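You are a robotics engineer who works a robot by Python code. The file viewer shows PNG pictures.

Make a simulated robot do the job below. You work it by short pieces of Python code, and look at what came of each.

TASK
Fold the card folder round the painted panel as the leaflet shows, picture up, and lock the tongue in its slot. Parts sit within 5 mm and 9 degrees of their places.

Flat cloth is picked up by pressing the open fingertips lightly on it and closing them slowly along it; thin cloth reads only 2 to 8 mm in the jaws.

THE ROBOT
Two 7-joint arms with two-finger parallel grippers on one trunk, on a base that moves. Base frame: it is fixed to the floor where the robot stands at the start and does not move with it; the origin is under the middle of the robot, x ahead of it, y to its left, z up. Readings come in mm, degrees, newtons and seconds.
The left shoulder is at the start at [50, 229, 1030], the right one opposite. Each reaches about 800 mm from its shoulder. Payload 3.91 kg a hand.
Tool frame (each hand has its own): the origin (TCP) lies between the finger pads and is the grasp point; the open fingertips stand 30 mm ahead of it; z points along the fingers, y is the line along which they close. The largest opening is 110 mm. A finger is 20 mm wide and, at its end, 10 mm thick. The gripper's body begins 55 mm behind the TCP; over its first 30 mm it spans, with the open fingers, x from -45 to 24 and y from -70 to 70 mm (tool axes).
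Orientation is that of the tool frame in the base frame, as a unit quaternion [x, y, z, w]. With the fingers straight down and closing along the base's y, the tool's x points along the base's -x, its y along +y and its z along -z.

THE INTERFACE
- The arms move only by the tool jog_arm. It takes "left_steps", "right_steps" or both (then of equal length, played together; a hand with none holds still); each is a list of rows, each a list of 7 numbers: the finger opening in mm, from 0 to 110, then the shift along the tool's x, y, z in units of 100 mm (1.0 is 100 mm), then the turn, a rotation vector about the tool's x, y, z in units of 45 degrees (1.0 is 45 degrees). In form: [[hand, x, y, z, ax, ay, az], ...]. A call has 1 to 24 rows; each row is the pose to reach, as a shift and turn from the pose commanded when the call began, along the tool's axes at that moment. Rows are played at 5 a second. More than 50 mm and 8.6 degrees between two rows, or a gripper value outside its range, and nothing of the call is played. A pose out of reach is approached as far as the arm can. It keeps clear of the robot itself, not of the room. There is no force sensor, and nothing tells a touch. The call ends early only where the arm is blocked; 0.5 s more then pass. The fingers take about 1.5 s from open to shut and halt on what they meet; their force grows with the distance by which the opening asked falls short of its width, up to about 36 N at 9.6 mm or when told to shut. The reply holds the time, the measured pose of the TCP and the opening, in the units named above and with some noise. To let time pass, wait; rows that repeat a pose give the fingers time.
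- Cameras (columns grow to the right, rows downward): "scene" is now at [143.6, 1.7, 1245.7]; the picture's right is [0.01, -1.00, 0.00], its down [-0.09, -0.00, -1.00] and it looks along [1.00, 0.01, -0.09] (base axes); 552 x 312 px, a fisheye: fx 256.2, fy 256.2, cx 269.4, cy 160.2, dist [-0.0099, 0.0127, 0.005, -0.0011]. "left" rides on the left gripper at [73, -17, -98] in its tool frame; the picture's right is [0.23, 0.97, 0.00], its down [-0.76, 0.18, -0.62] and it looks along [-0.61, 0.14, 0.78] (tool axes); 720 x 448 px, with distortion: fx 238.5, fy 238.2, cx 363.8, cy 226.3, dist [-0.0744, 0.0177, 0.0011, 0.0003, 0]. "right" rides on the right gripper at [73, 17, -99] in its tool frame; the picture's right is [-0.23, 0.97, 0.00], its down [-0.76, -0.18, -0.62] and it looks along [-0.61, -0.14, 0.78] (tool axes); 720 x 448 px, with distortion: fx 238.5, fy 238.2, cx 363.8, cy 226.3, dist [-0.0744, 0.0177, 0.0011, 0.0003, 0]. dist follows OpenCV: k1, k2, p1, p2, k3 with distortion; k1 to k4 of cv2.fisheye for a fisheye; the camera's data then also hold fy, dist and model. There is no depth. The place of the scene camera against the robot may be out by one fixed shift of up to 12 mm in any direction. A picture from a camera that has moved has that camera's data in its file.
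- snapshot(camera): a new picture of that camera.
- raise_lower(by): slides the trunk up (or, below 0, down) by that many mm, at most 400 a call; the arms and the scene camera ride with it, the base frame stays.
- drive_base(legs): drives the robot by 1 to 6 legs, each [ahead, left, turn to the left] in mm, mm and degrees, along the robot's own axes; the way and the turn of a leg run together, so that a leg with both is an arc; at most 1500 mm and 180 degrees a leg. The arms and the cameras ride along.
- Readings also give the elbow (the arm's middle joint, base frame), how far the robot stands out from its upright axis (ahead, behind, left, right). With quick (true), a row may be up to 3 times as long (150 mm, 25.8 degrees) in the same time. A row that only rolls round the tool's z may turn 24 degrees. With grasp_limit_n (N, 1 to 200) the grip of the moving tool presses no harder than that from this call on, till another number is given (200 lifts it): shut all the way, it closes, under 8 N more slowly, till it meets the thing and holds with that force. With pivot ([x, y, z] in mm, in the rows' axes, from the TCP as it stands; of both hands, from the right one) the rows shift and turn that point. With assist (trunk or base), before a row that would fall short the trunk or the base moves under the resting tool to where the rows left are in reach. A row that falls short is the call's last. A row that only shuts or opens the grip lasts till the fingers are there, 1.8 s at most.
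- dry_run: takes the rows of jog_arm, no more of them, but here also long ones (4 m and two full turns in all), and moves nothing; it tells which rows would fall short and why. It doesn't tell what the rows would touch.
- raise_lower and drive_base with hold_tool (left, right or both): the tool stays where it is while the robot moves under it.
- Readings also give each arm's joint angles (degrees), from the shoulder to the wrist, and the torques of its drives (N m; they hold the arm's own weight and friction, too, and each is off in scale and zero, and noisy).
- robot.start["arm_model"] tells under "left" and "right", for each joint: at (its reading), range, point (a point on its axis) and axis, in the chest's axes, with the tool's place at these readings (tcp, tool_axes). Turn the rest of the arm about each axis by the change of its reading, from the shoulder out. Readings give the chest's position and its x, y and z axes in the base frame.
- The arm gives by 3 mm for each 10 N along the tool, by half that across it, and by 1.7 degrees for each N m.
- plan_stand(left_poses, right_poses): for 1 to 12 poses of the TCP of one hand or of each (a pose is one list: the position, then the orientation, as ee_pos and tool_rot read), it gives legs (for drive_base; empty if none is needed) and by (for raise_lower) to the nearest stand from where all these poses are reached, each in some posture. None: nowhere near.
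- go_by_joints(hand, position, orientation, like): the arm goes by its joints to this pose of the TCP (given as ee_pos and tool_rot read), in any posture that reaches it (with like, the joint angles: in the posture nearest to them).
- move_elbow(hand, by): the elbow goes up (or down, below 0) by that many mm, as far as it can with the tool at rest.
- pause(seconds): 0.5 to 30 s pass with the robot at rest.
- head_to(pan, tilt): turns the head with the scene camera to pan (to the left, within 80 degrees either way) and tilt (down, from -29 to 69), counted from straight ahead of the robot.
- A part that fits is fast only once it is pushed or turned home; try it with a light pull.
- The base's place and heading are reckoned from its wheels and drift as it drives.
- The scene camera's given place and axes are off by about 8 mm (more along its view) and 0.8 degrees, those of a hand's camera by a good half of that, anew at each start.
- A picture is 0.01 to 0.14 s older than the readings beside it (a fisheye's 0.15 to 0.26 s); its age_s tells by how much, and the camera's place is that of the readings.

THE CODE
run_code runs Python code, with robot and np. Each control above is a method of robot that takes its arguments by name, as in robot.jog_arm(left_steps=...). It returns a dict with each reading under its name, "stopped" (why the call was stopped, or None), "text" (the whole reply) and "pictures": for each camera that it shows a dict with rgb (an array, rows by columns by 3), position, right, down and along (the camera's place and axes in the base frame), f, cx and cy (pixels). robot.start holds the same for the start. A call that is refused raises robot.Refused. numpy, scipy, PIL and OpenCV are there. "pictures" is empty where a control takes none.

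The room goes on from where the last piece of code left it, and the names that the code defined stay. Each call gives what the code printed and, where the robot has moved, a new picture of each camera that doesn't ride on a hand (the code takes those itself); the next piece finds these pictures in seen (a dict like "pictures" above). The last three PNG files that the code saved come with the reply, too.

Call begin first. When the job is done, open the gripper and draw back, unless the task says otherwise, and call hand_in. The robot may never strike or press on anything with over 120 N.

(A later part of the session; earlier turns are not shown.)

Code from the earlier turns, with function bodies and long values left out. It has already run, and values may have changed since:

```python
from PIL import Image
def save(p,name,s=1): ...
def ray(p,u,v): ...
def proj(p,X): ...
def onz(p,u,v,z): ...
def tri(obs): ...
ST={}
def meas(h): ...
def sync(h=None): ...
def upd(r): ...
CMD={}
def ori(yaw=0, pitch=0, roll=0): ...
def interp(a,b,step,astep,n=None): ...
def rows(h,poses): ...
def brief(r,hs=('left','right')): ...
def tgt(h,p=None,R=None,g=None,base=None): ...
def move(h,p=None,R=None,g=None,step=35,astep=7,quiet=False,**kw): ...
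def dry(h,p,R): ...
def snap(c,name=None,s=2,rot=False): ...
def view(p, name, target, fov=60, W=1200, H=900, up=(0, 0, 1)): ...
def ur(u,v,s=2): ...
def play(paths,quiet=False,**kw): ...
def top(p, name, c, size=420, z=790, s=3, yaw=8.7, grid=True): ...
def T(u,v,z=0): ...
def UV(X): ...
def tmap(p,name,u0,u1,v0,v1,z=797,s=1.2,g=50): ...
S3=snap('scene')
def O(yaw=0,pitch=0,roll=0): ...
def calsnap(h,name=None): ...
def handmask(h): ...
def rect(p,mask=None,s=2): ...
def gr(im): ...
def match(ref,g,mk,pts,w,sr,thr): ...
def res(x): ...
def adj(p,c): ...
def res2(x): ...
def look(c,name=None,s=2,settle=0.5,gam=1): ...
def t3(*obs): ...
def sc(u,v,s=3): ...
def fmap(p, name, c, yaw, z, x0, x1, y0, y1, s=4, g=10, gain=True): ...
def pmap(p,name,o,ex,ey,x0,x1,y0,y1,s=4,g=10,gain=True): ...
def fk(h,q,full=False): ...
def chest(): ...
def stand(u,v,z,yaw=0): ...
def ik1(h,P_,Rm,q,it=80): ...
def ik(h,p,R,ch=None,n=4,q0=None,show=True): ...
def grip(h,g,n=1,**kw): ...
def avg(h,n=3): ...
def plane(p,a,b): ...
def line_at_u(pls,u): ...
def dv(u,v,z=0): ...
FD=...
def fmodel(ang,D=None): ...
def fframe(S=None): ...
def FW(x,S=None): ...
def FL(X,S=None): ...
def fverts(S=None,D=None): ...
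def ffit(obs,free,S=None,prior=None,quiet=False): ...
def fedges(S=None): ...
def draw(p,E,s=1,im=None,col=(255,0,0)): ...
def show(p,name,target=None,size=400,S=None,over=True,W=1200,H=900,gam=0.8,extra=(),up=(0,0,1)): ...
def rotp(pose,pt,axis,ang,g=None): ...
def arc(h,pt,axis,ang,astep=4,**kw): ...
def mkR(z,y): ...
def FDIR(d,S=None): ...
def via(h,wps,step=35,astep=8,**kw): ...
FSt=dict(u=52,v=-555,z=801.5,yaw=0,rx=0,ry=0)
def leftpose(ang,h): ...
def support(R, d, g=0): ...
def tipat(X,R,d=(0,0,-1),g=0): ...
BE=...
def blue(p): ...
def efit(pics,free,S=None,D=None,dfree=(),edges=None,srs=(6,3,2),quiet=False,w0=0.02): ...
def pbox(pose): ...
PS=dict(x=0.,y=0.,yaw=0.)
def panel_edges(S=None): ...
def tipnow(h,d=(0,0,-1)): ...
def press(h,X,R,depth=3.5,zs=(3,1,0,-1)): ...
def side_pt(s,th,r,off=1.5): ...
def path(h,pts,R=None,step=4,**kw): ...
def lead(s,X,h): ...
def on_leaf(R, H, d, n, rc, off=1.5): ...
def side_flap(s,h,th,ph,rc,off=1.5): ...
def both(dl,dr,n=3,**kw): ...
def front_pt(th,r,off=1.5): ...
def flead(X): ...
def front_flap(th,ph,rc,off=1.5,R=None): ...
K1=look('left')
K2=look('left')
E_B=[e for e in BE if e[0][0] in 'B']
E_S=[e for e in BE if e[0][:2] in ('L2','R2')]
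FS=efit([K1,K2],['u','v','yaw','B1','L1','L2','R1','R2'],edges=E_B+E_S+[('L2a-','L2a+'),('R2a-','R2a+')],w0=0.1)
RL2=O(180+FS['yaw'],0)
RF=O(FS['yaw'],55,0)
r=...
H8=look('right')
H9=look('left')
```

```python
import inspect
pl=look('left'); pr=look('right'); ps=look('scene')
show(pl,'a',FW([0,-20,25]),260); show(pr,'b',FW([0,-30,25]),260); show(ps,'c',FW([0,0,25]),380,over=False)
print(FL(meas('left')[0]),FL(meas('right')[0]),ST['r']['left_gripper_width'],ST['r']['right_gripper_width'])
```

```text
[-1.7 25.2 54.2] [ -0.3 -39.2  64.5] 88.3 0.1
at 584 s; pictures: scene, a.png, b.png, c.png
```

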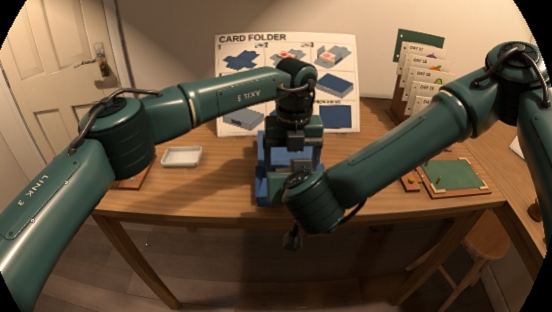

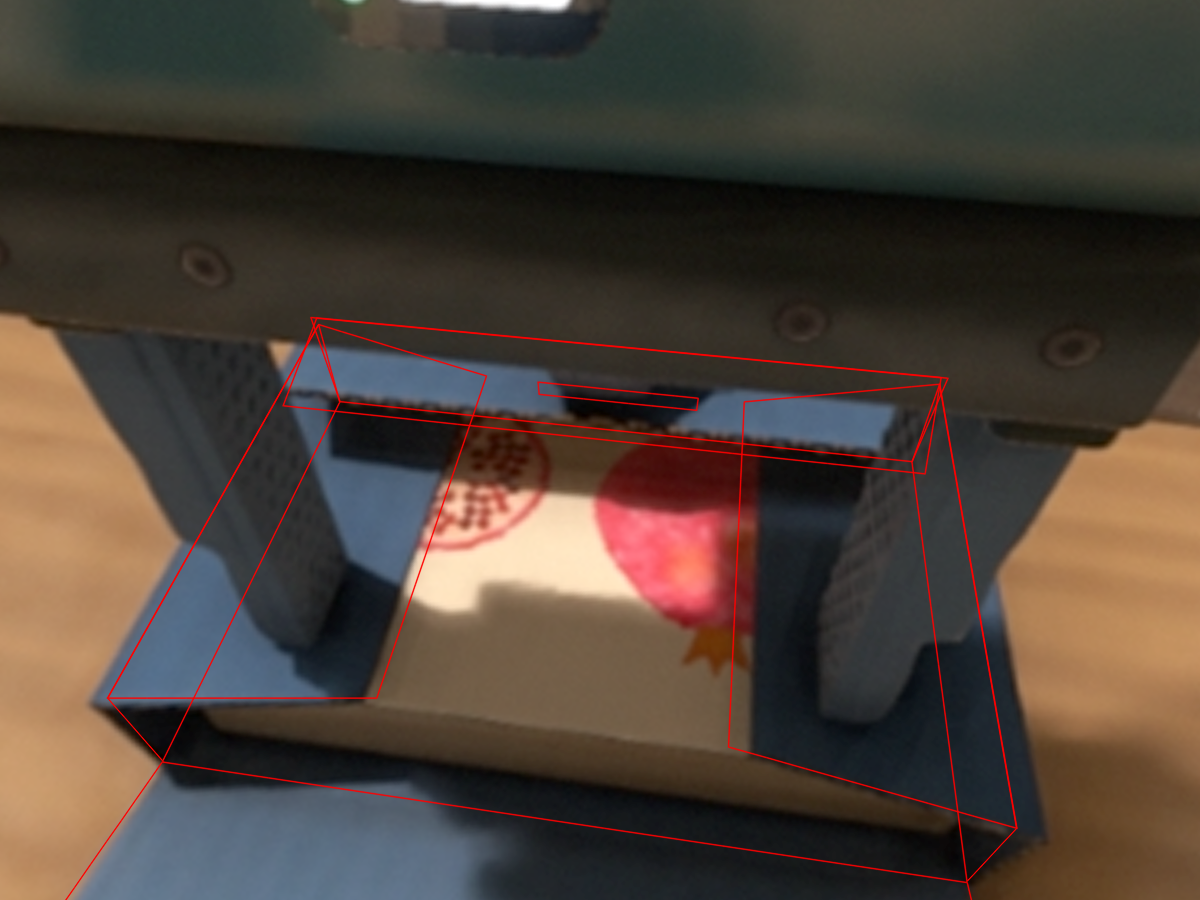

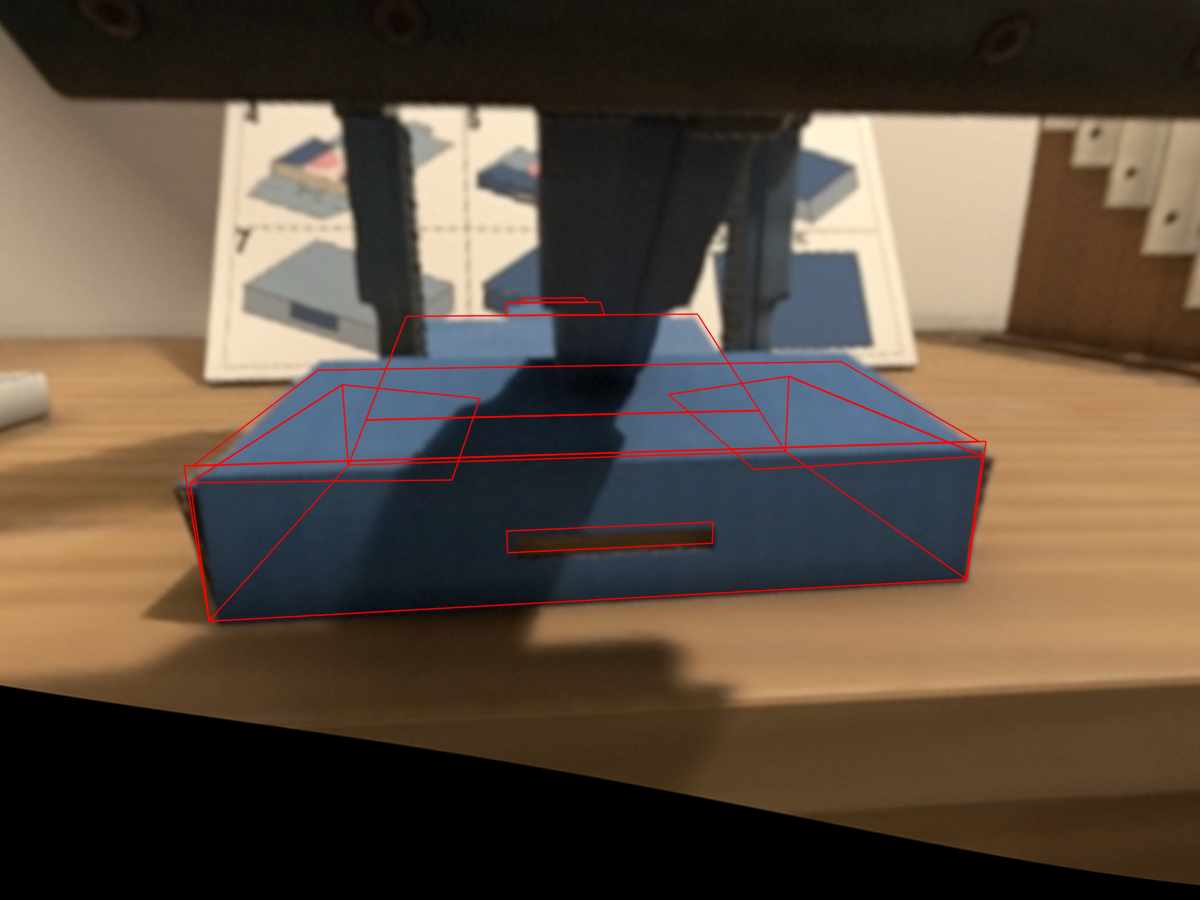

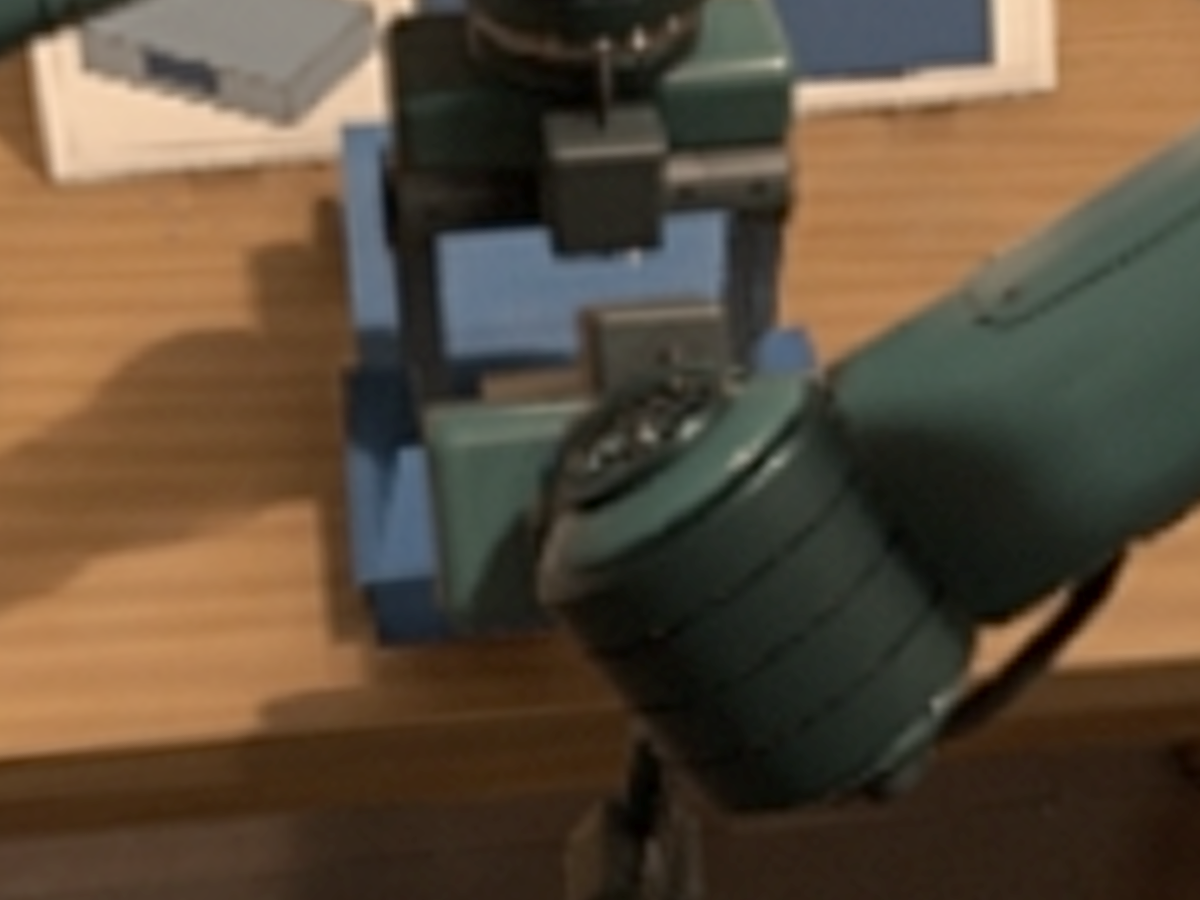

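```python
for ph,rc in ((171,38.5),(177,39),(183,39.5),(188,40)):
    p=front_flap(92,ph,rc); r=move('right',p,RF,step=6,quiet=True)
    print(ph,FL(p),FL(meas('right')[0]),tipnow('right'),r['right_joint torques'])
upd(robot.pause(seconds=2))
pl=look('left'); pr=look('right')
FS['F2']=90
show(pl,'a',FW([0,-20,25]),260); show(pr,'b',FW([0,-30,25]),260)
```

```text
171 [  0.  -36.6  61.3] [  0.3 -38.2  61.1] [  0.5 -19.7  36. ] [10.33, 0.51, 4.9, -1.52, -0.63, 0.3, -0.02]
177 [ -0.  -34.9  58.1] [ -0.2 -34.8  57.6] [  0.1 -16.3  32.6] [10.02, 0.32, 5.16, -0.55, -0.25, 0.16, -0.09]
183 [ -0.  -33.4  54.6] [ -0.1 -33.3  55.6] [  0.1 -14.8  30.6] [9.95, 0.02, 4.76, -0.34, -0.41, 0.28, -0.01]
188 [  0.  -32.3  51.5] [ -0.7 -32.4  53.1] [ -0.6 -13.8  28.1] [8.96, 0.05, 4.27, -0.11, -0.13, 0.13, 0.01]
at 590 s; pictures: scene, a.png, b.png
```

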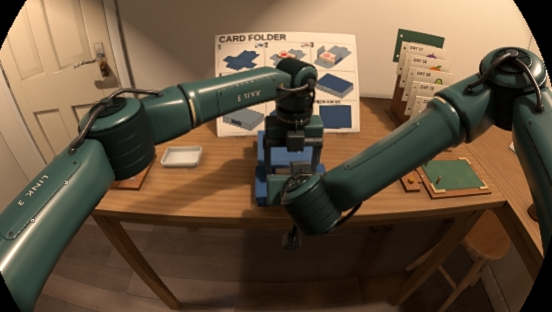

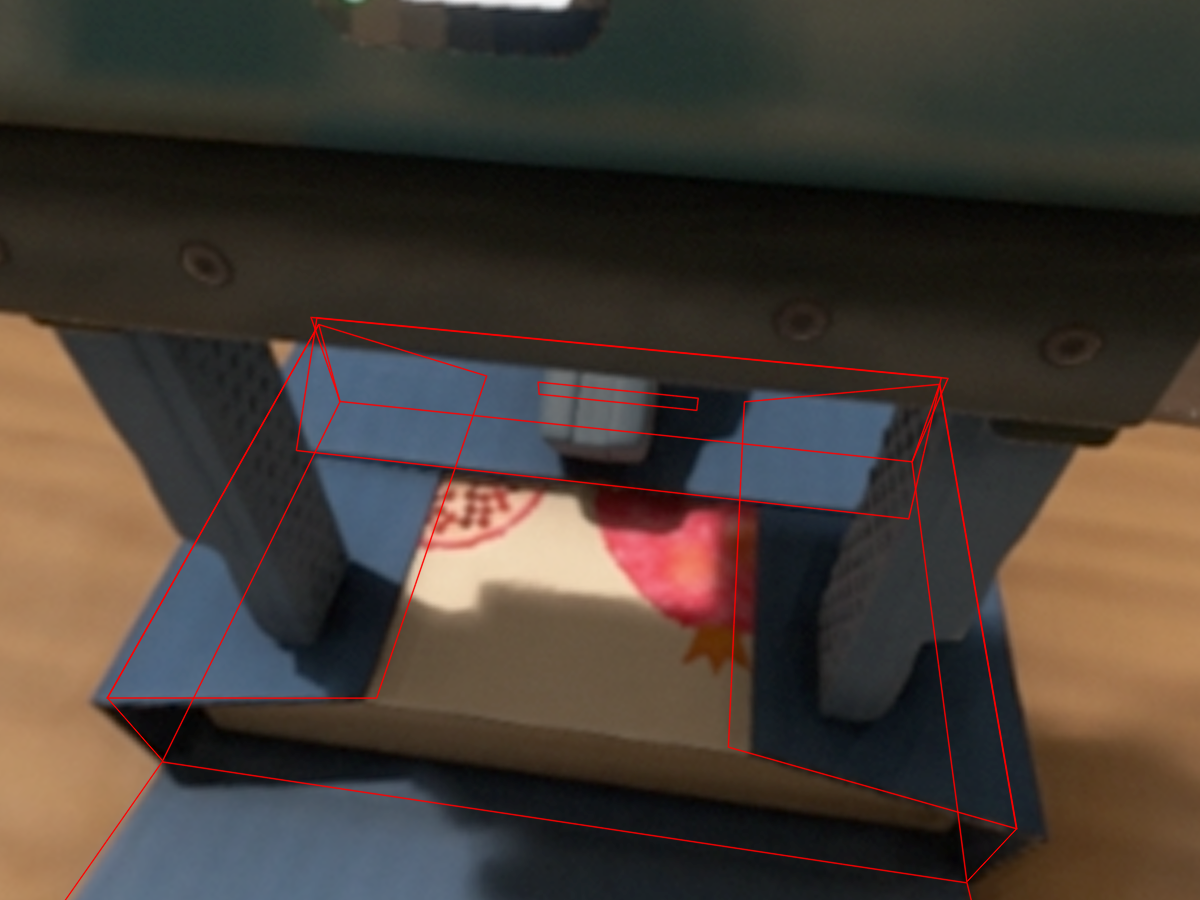

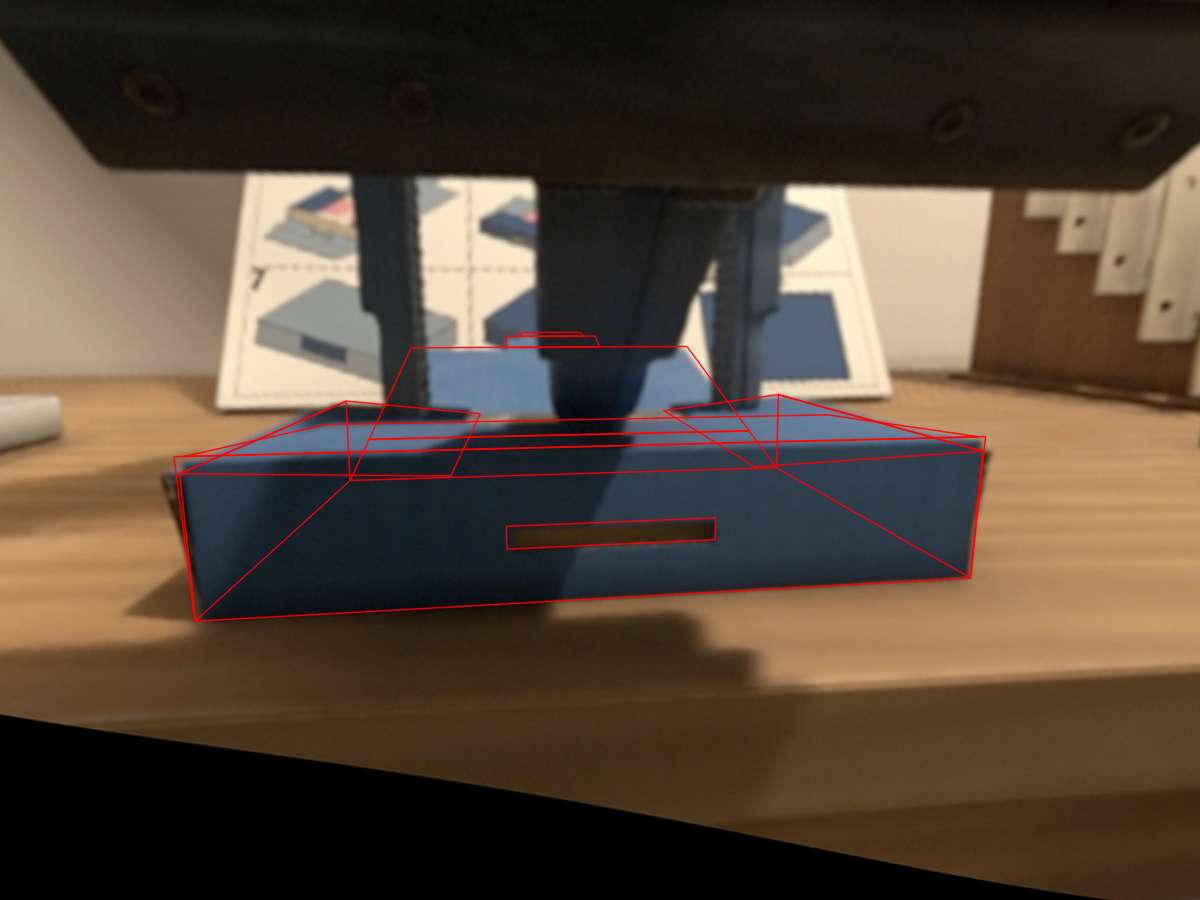

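```python
p=front_flap(92,191,40.5); r=move('right',p,RF,step=6,quiet=True); print(FL(p),FL(meas('right')[0]),tipnow('right'),r['right_joint torques'])
upd(robot.pause(seconds=2))
p=front_flap(92,182,39.5); r=move('right',p,RF,step=6,quiet=True); print(FL(p),FL(meas('right')[0]),tipnow('right'),r['right_joint torques'])
move('left',FW([0,26,66]),RL2,step=6); move('left',FW([0,30,90]),RL2,step=12)
grip('left',0,3)
pl=look('left'); pr=look('right')
show(pl,'a',FW([0,10,15]),240,extra=panel_edges()); show(pr,'b',FW([0,-30,25]),260)
```

```text
[  0.  -31.6  49.5] [ -0.9 -30.7  53.3] [ -0.7 -12.   28.4] [7.44, -0.09, 2.99, 0.08, 0.42, -0.38, -0.02]
[  0.  -33.5  55.2] [  0.4 -33.6  55.2] [  0.5 -15.1  30.2] [11.19, 1.22, 5.67, -0.46, -0.41, 0.38, -0.11]
left pos [714.5  84.4 868.7] err [0.8 1.8 1.2] rot err [-0.1  0.1 -0.2] w 88.3 q [90.5, -5.9, -90.9, 47.5, -88.8, 89.6, 55.1]
left pos [718.7  85.1 892.8] err [1.  1.8 1.3] rot err [-0.1 -0.  -0.3] w 88.3 q [92.7, -6.8, -89.9, 45.3, -87.8, 91.8, 53.8]
left width 0.1
at 600 s; pictures: scene, a.png, b.png
```

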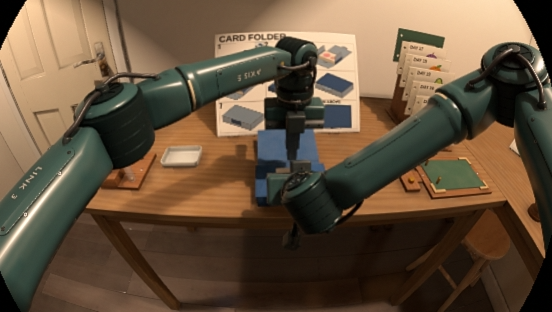

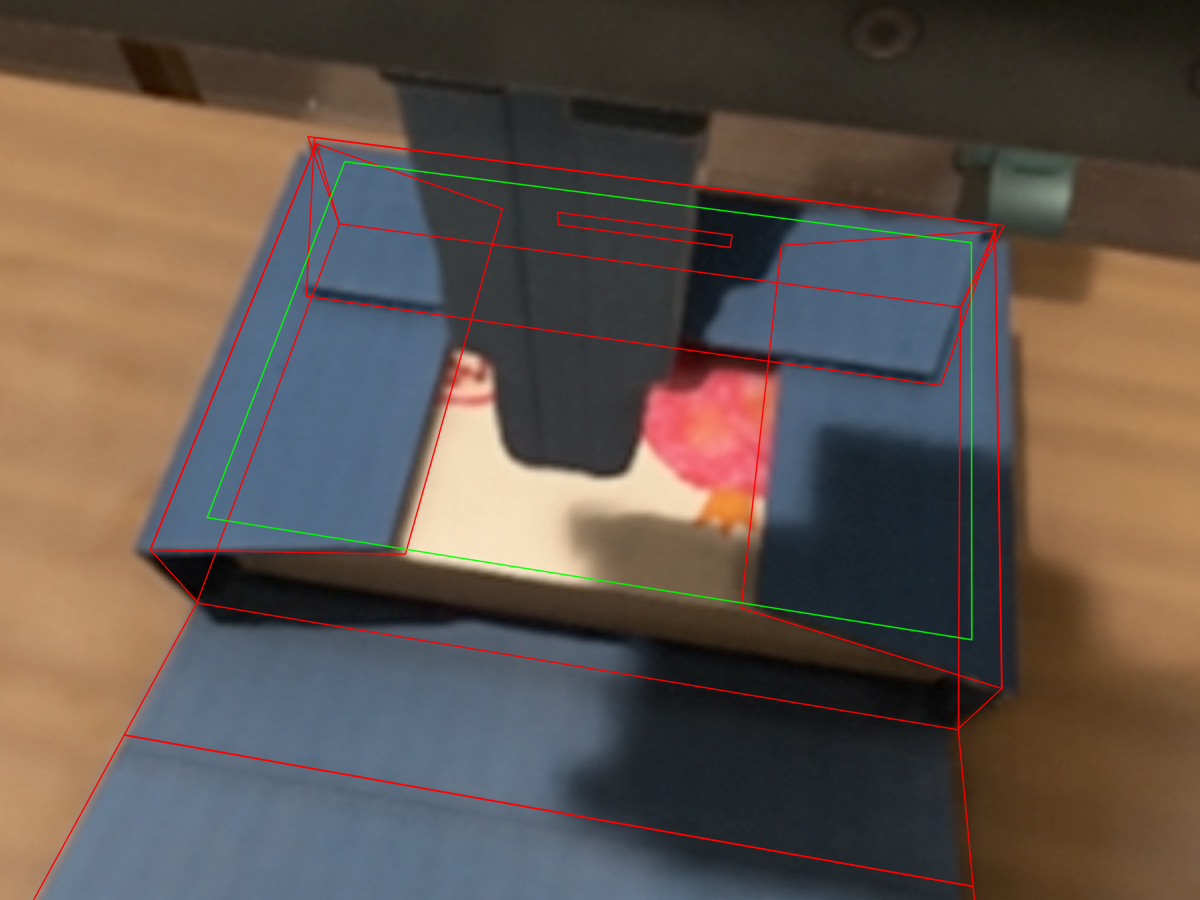

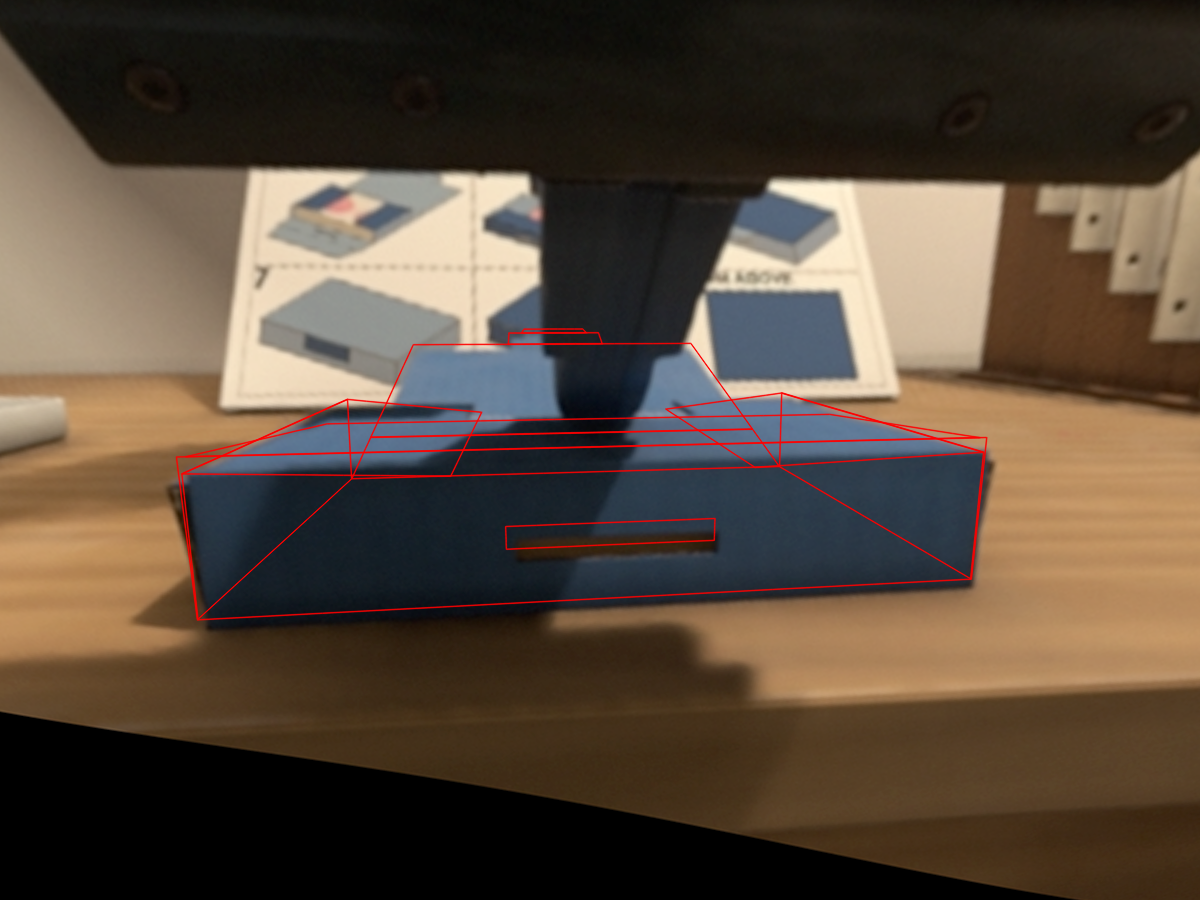

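```python
move('left',FW([0,17,66]),RL2,step=10)
for z in (56,53,52,51,50):
    r=move('left',FW([0,17,z]),RL2,step=5,quiet=True); print(z,FL(meas('left')[0]),r['left_joint torques'])
pl=look('left'); show(pl,'a',FW([0,30,15]),200,extra=panel_edges())
```

```text
left pos [705.   83.  868.7] err [0.1 2.  1.2] rot err [-0.1 -0.1 -0.3] w 0.1 q [90.6, -4.3, -91.0, 52.0, -88.9, 89.5, 57.9]
56 [-1.4 18.2 56.7] [16.11, -1.34, 4.65, -1.33, 0.08, -0.25, -0.17]
53 [-0.9 19.2 54.3] [16.06, -0.99, 4.35, -1.3, 0.1, -0.31, -0.16]
52 [-1.7 19.  53.7] [15.75, -0.78, 4.14, -1.23, 0.04, -0.33, -0.12]
51 [-0.1 19.7 52.4] [15.88, -1.15, 4.5, -1.37, 0.07, -0.25, -0.21]
50 [-0.1 19.7 52.4] [14.53, -0.95, 4.02, -1.18, -0.01, -0.46, -0.12]
at 604 s; pictures: scene, a.png
```

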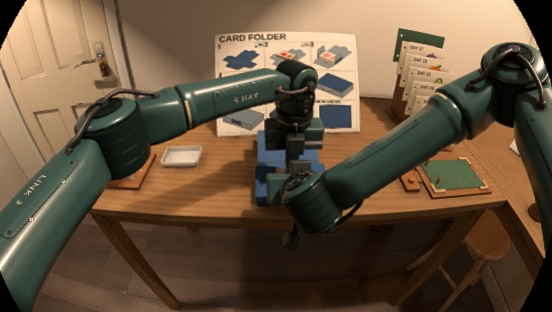

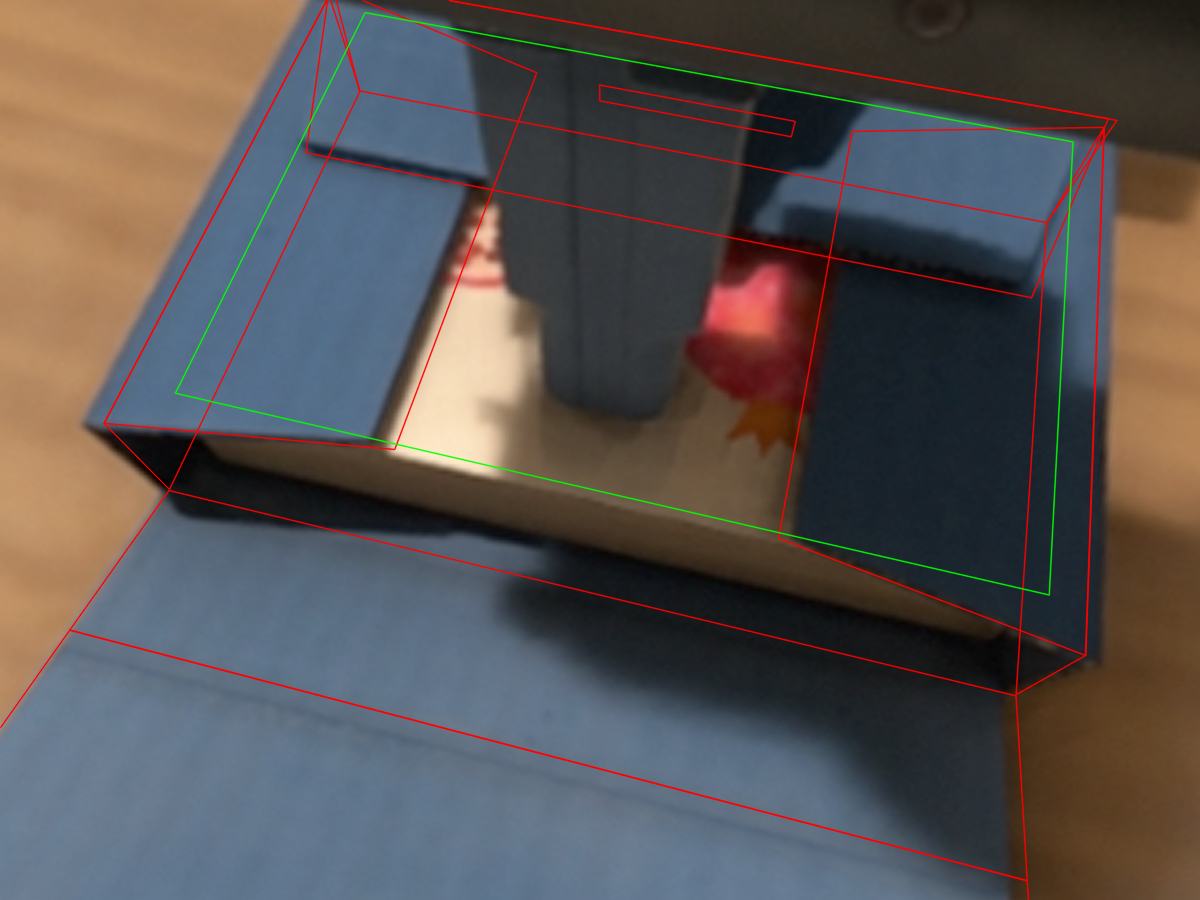

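```python
FD['bw']=32.2; FD['lid']=102.8
r=move('left',FW([0,17,49.5]),RL2,step=5,quiet=True); print(FL(meas('left')[0]),r['left_joint torques'])
r=move('left',FW([0.3,23.5,49.5]),RL2,step=1.5,quiet=True); print(FL(meas('left')[0]),r['left_joint torques'])
pl=look('left'); PS['y']=1; show(pl,'a',FW([0,30,15]),200,extra=panel_edges())
pr=look('right'); show(pr,'b',FW([0,-30,25]),260)
```

```text
[-0.1 19.7 52.4] [13.48, -1.4, 3.58, -1.15, 0.07, -0.37, -0.14]
[-0.9 23.5 52. ] [14.16, -0.86, 3.19, -2.38, -0.2, -0.48, -0.11]
at 607 s; pictures: scene, a.png, b.png
```

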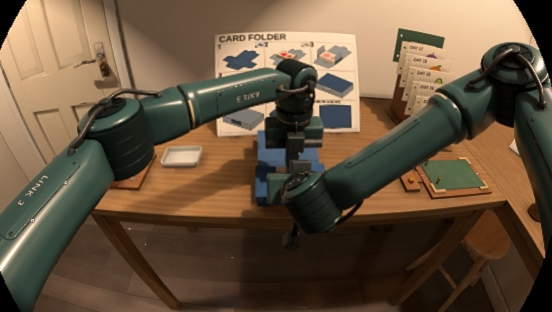

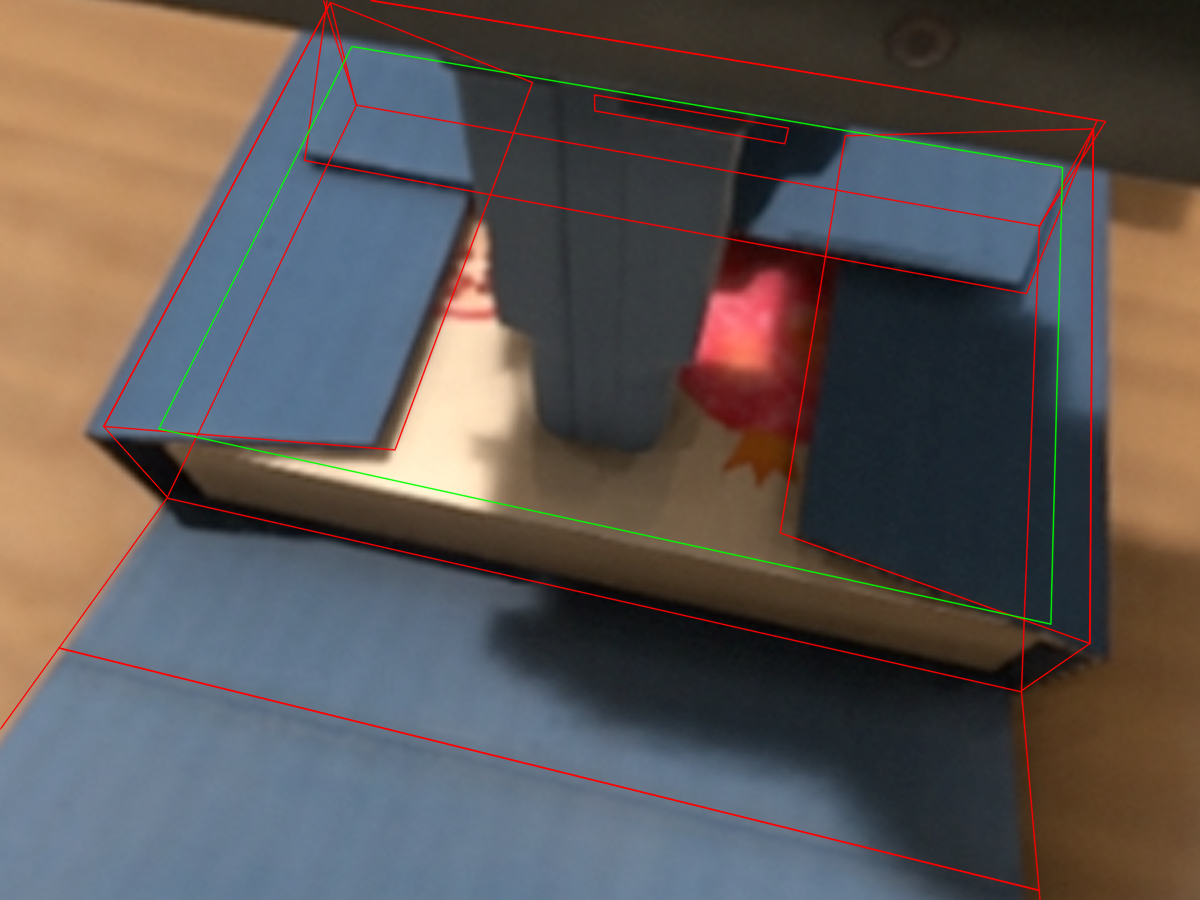

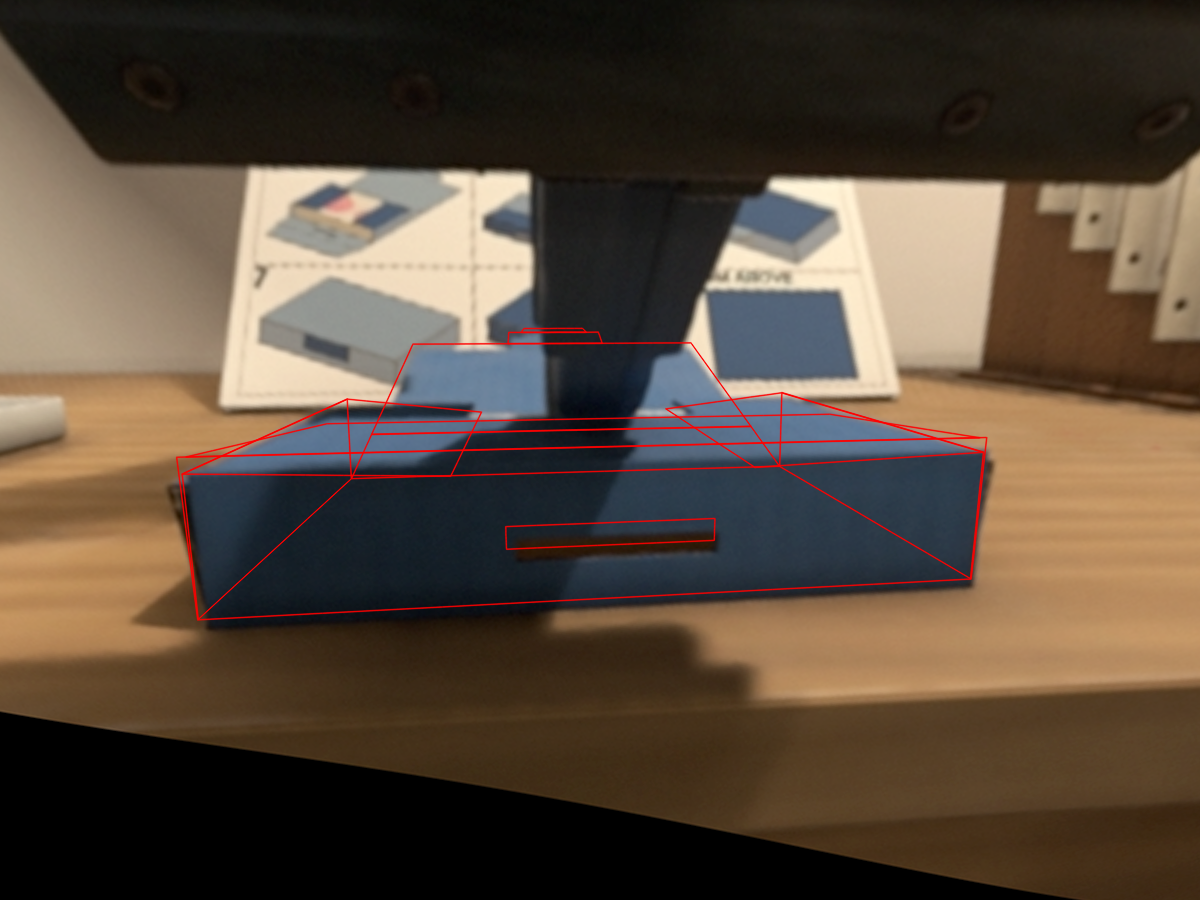

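```python
move('left',FW([0,25,56]),RL2,step=3,quiet=True)
move('left',FW([0,45,130]),RL2,step=20)
path('right',[front_flap(92,ph,38.5) for ph in (175,165,155)]+[front_flap(85,140,38.5)+[0,0,3]],RF,step=6) if False else None
for th,ph in ((92,170),(90,158),(82,140),(72,122),(66,108)):
    move('right',front_flap(th,ph,37),RF,step=8,quiet=True)
move('right',CMD['right'][0]+FDIR([0,-30,25]),RF,step=15)
pl=look('left'); pr=look('right')
FS.update(L1=78,L2=75,R1=80,R2=80,F1=70,F2=66)
show(pl,'a',FW([0,0,25]),260,extra=panel_edges()); show(pr,'b',FW([0,-30,25]),260)
```

```text
left pos [733.2  87.4 932.6] err [0.8 1.3 1.1] rot err [-0.1 -0.  -0.4] w 0.1 q [96.6, -10.9, -88.4, 35.1, -86.4, 95.4, 47.9]
right pos [580.8  58.2 906.3] err [-0.4  0.1 -1. ] rot err [-0.3 -0.2 -0.2] w 0.1 q [115.7, 17.5, -121.5, 135.0, -139.0, 84.4, -53.4]
at 614 s; pictures: scene, a.png, b.png
```

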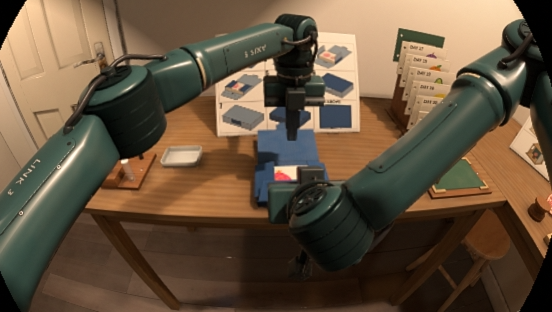

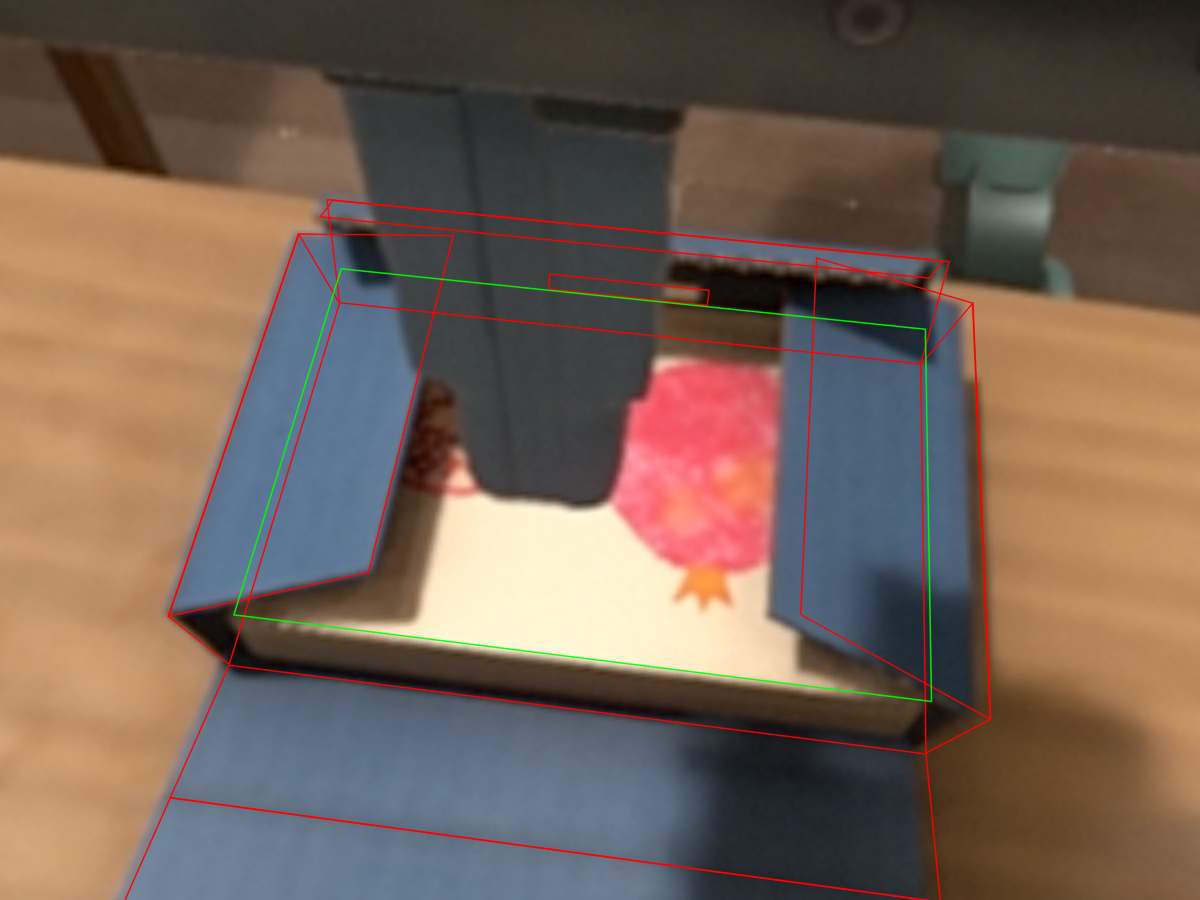

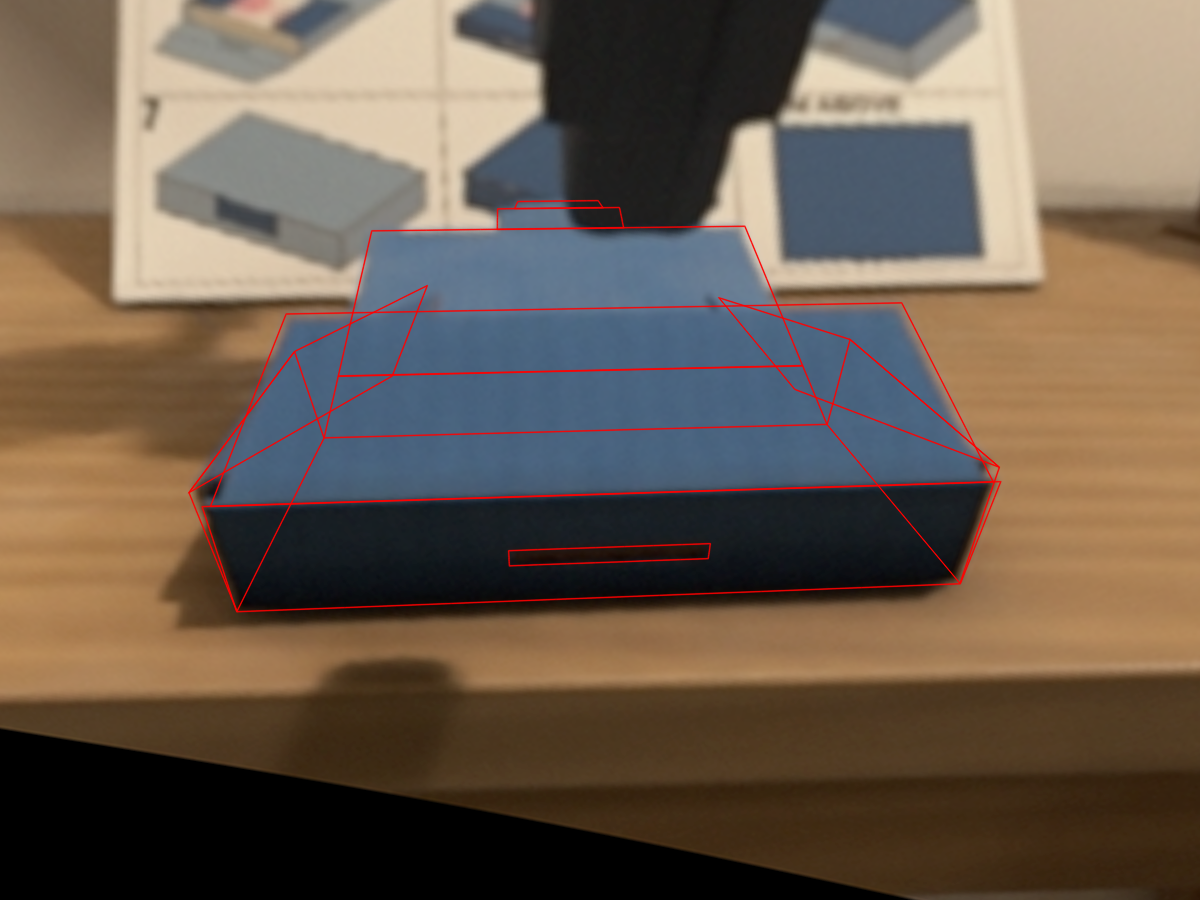

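```python
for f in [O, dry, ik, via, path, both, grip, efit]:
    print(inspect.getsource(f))
print(chest(), UV(meas('left')[0]), UV(meas('right')[0]))
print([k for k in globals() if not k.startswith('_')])
for nm in ('RH','RH2','RP'):
    d=globals()[nm]
    for h in d: print(nm,h,np.round(d[h].as_matrix().T,2).tolist())
```

```text
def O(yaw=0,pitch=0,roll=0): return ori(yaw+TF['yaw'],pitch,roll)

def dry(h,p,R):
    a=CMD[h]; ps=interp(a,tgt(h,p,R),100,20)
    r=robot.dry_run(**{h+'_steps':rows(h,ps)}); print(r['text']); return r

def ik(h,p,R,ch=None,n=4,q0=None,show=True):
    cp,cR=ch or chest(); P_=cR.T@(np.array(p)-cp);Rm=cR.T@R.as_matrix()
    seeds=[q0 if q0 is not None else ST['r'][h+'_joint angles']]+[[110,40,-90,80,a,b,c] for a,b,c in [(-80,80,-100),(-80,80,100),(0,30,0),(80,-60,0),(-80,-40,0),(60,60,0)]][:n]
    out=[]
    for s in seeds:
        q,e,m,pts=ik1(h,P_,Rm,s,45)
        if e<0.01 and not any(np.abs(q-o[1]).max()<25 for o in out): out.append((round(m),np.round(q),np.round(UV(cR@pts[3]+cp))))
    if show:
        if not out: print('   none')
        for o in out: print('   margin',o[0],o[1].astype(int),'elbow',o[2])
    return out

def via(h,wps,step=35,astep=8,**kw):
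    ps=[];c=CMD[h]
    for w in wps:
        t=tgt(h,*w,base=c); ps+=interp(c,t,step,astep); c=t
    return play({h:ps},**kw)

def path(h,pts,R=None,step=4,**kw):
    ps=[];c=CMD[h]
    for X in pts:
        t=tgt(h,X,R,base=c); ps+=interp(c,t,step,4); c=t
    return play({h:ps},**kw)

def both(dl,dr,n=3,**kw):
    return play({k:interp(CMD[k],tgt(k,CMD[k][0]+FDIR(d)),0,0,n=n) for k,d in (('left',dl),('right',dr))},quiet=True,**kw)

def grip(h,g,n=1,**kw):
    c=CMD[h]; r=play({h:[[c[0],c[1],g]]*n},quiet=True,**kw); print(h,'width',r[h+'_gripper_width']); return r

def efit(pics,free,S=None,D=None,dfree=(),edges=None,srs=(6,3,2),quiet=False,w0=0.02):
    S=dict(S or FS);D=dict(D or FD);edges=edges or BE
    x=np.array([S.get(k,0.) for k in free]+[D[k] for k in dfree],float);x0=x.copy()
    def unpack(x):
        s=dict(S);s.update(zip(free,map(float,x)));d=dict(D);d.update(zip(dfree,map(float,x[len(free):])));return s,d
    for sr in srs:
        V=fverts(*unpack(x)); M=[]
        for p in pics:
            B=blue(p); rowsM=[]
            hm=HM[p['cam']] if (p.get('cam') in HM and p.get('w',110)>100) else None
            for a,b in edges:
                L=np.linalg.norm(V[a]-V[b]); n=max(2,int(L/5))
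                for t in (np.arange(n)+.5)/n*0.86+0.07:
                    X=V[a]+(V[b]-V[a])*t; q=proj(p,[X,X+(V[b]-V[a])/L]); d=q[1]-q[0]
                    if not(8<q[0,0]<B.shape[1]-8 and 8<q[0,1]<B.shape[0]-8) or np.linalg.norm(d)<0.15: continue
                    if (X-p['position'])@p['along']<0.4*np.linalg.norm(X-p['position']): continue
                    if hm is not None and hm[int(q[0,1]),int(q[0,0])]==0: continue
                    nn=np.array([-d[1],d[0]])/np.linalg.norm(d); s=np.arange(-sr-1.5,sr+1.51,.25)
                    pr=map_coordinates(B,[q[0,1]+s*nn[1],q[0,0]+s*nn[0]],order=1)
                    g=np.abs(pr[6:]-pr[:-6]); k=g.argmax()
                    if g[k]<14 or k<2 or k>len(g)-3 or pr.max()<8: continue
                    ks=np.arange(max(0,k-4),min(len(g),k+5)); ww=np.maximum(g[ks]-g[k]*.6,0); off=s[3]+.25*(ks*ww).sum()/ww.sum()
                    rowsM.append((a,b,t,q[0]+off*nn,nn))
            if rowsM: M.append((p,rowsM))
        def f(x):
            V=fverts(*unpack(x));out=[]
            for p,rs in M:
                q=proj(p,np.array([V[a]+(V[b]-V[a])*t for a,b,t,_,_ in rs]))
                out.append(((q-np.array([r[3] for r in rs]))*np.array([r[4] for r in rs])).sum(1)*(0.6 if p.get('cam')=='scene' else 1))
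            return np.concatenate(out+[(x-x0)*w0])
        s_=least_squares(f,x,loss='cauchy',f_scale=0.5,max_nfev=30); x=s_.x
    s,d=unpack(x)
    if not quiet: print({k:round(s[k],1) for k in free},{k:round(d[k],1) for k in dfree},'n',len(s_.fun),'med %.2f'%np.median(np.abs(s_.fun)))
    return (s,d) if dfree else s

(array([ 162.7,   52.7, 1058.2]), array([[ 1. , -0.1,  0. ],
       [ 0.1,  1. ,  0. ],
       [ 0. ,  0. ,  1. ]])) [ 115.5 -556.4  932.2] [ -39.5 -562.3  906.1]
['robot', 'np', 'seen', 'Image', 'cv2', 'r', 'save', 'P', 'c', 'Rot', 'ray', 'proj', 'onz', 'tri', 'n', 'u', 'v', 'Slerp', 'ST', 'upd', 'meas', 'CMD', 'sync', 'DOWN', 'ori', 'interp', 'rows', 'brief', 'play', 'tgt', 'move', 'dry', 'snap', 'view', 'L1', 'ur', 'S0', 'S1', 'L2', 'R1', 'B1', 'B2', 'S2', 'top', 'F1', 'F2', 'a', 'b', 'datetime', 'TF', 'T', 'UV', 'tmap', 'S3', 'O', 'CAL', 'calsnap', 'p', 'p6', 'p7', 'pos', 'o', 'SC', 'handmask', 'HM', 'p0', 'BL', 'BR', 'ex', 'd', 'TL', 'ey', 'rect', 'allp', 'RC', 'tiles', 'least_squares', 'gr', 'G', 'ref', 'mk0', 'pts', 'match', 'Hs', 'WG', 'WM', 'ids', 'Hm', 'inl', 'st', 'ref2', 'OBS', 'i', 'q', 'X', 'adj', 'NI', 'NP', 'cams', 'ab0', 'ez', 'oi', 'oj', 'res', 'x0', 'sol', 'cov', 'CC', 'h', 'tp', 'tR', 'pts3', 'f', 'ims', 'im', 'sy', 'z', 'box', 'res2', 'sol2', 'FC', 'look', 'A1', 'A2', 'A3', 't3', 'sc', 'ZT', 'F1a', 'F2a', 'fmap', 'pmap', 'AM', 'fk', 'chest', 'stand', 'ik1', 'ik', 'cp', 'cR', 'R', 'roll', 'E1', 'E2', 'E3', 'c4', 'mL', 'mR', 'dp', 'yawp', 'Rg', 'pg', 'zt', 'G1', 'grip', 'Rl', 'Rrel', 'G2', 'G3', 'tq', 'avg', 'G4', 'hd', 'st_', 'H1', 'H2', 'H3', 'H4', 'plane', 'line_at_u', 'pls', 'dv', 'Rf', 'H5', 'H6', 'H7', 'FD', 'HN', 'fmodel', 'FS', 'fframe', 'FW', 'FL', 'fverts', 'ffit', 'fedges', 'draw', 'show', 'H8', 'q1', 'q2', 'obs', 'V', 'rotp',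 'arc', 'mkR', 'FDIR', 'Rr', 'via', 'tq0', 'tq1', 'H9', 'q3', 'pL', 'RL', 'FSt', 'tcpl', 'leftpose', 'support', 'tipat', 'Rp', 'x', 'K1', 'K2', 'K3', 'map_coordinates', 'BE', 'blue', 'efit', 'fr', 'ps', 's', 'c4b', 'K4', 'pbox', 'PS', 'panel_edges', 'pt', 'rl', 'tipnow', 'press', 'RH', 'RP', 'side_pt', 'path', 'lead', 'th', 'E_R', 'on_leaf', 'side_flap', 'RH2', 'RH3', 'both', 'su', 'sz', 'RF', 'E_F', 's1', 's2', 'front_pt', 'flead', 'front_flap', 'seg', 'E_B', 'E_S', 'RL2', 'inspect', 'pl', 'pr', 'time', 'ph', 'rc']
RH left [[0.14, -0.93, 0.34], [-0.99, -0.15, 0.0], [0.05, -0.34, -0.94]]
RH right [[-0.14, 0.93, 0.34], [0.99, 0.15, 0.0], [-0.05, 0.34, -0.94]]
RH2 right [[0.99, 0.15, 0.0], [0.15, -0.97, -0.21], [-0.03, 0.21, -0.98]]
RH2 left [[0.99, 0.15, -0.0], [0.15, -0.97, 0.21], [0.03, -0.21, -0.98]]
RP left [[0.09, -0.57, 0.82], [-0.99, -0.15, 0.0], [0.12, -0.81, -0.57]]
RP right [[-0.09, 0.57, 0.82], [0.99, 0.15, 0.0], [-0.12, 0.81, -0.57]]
at 614 s; pictures: none, as the robot has not moved
```

```python
def lid_pt(b1,b2,r,x=0,off=0):
    t1=np.radians(b1);t=np.radians(b1+b2)
    return np.array([x,FD['b']+FD['bw']*np.cos(t1)+r*np.cos(t)+off*np.sin(t),FD['bw']*np.sin(t1)+r*np.sin(t)-off*np.cos(t)])
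for roll in (180,):
    RLl=O(-90+FS['yaw'],50,roll); print(roll,np.round(np.array([FDIR(e) for e in np.eye(3)])@RLl.as_matrix(),2).T)
    for b1,b2 in ((17,0),(50,15),(92,35)):
        X=lid_pt(b1,b2,88,-80,13); print(X); ik('left',FW(X),RLl)
print(ST['r']['left_joint angles'])
print(FSt)
pmap(S3,'a') if False else None
Image.fromarray(robot.start['pictures']['scene']['rgb']).resize((1104,624)).save('a.png') if 'pictures' in robot.start else None
Image.fromarray(S3['rgb']).resize((1104,624)).save('b.png')
```

```text
180 [[ 0.6  0.   0.8]
 [ 0.  -1.   0. ]
 [ 0.8  0.  -0.6]]
[-80.  168.5  22.7]
   none
[-80.  119.5  98.9]
   margin 36 [ 80  13 -68  39 -65  73 -70] elbow [-100. -227. 1010.]
   margin 35 [ 79  12 -67  39 113 -74 110] elbow [-101. -228. 1008.]
[-80.    6.1 110.3]
   margin 54 [ 75  33 -72  85 -70  61 -46] elbow [-141. -122.  994.]
   margin 40 [ 80  34 -79  85 116 -57 132] elbow [-140. -118. 1013.]
[96.6, -10.9, -88.5, 35.1, -86.4, 95.4, 48.0]
{'u': 52, 'v': -555, 'z': 801.5, 'yaw': 0, 'rx': 0, 'ry': 0}
at 614 s; pictures: a.png, b.png
```

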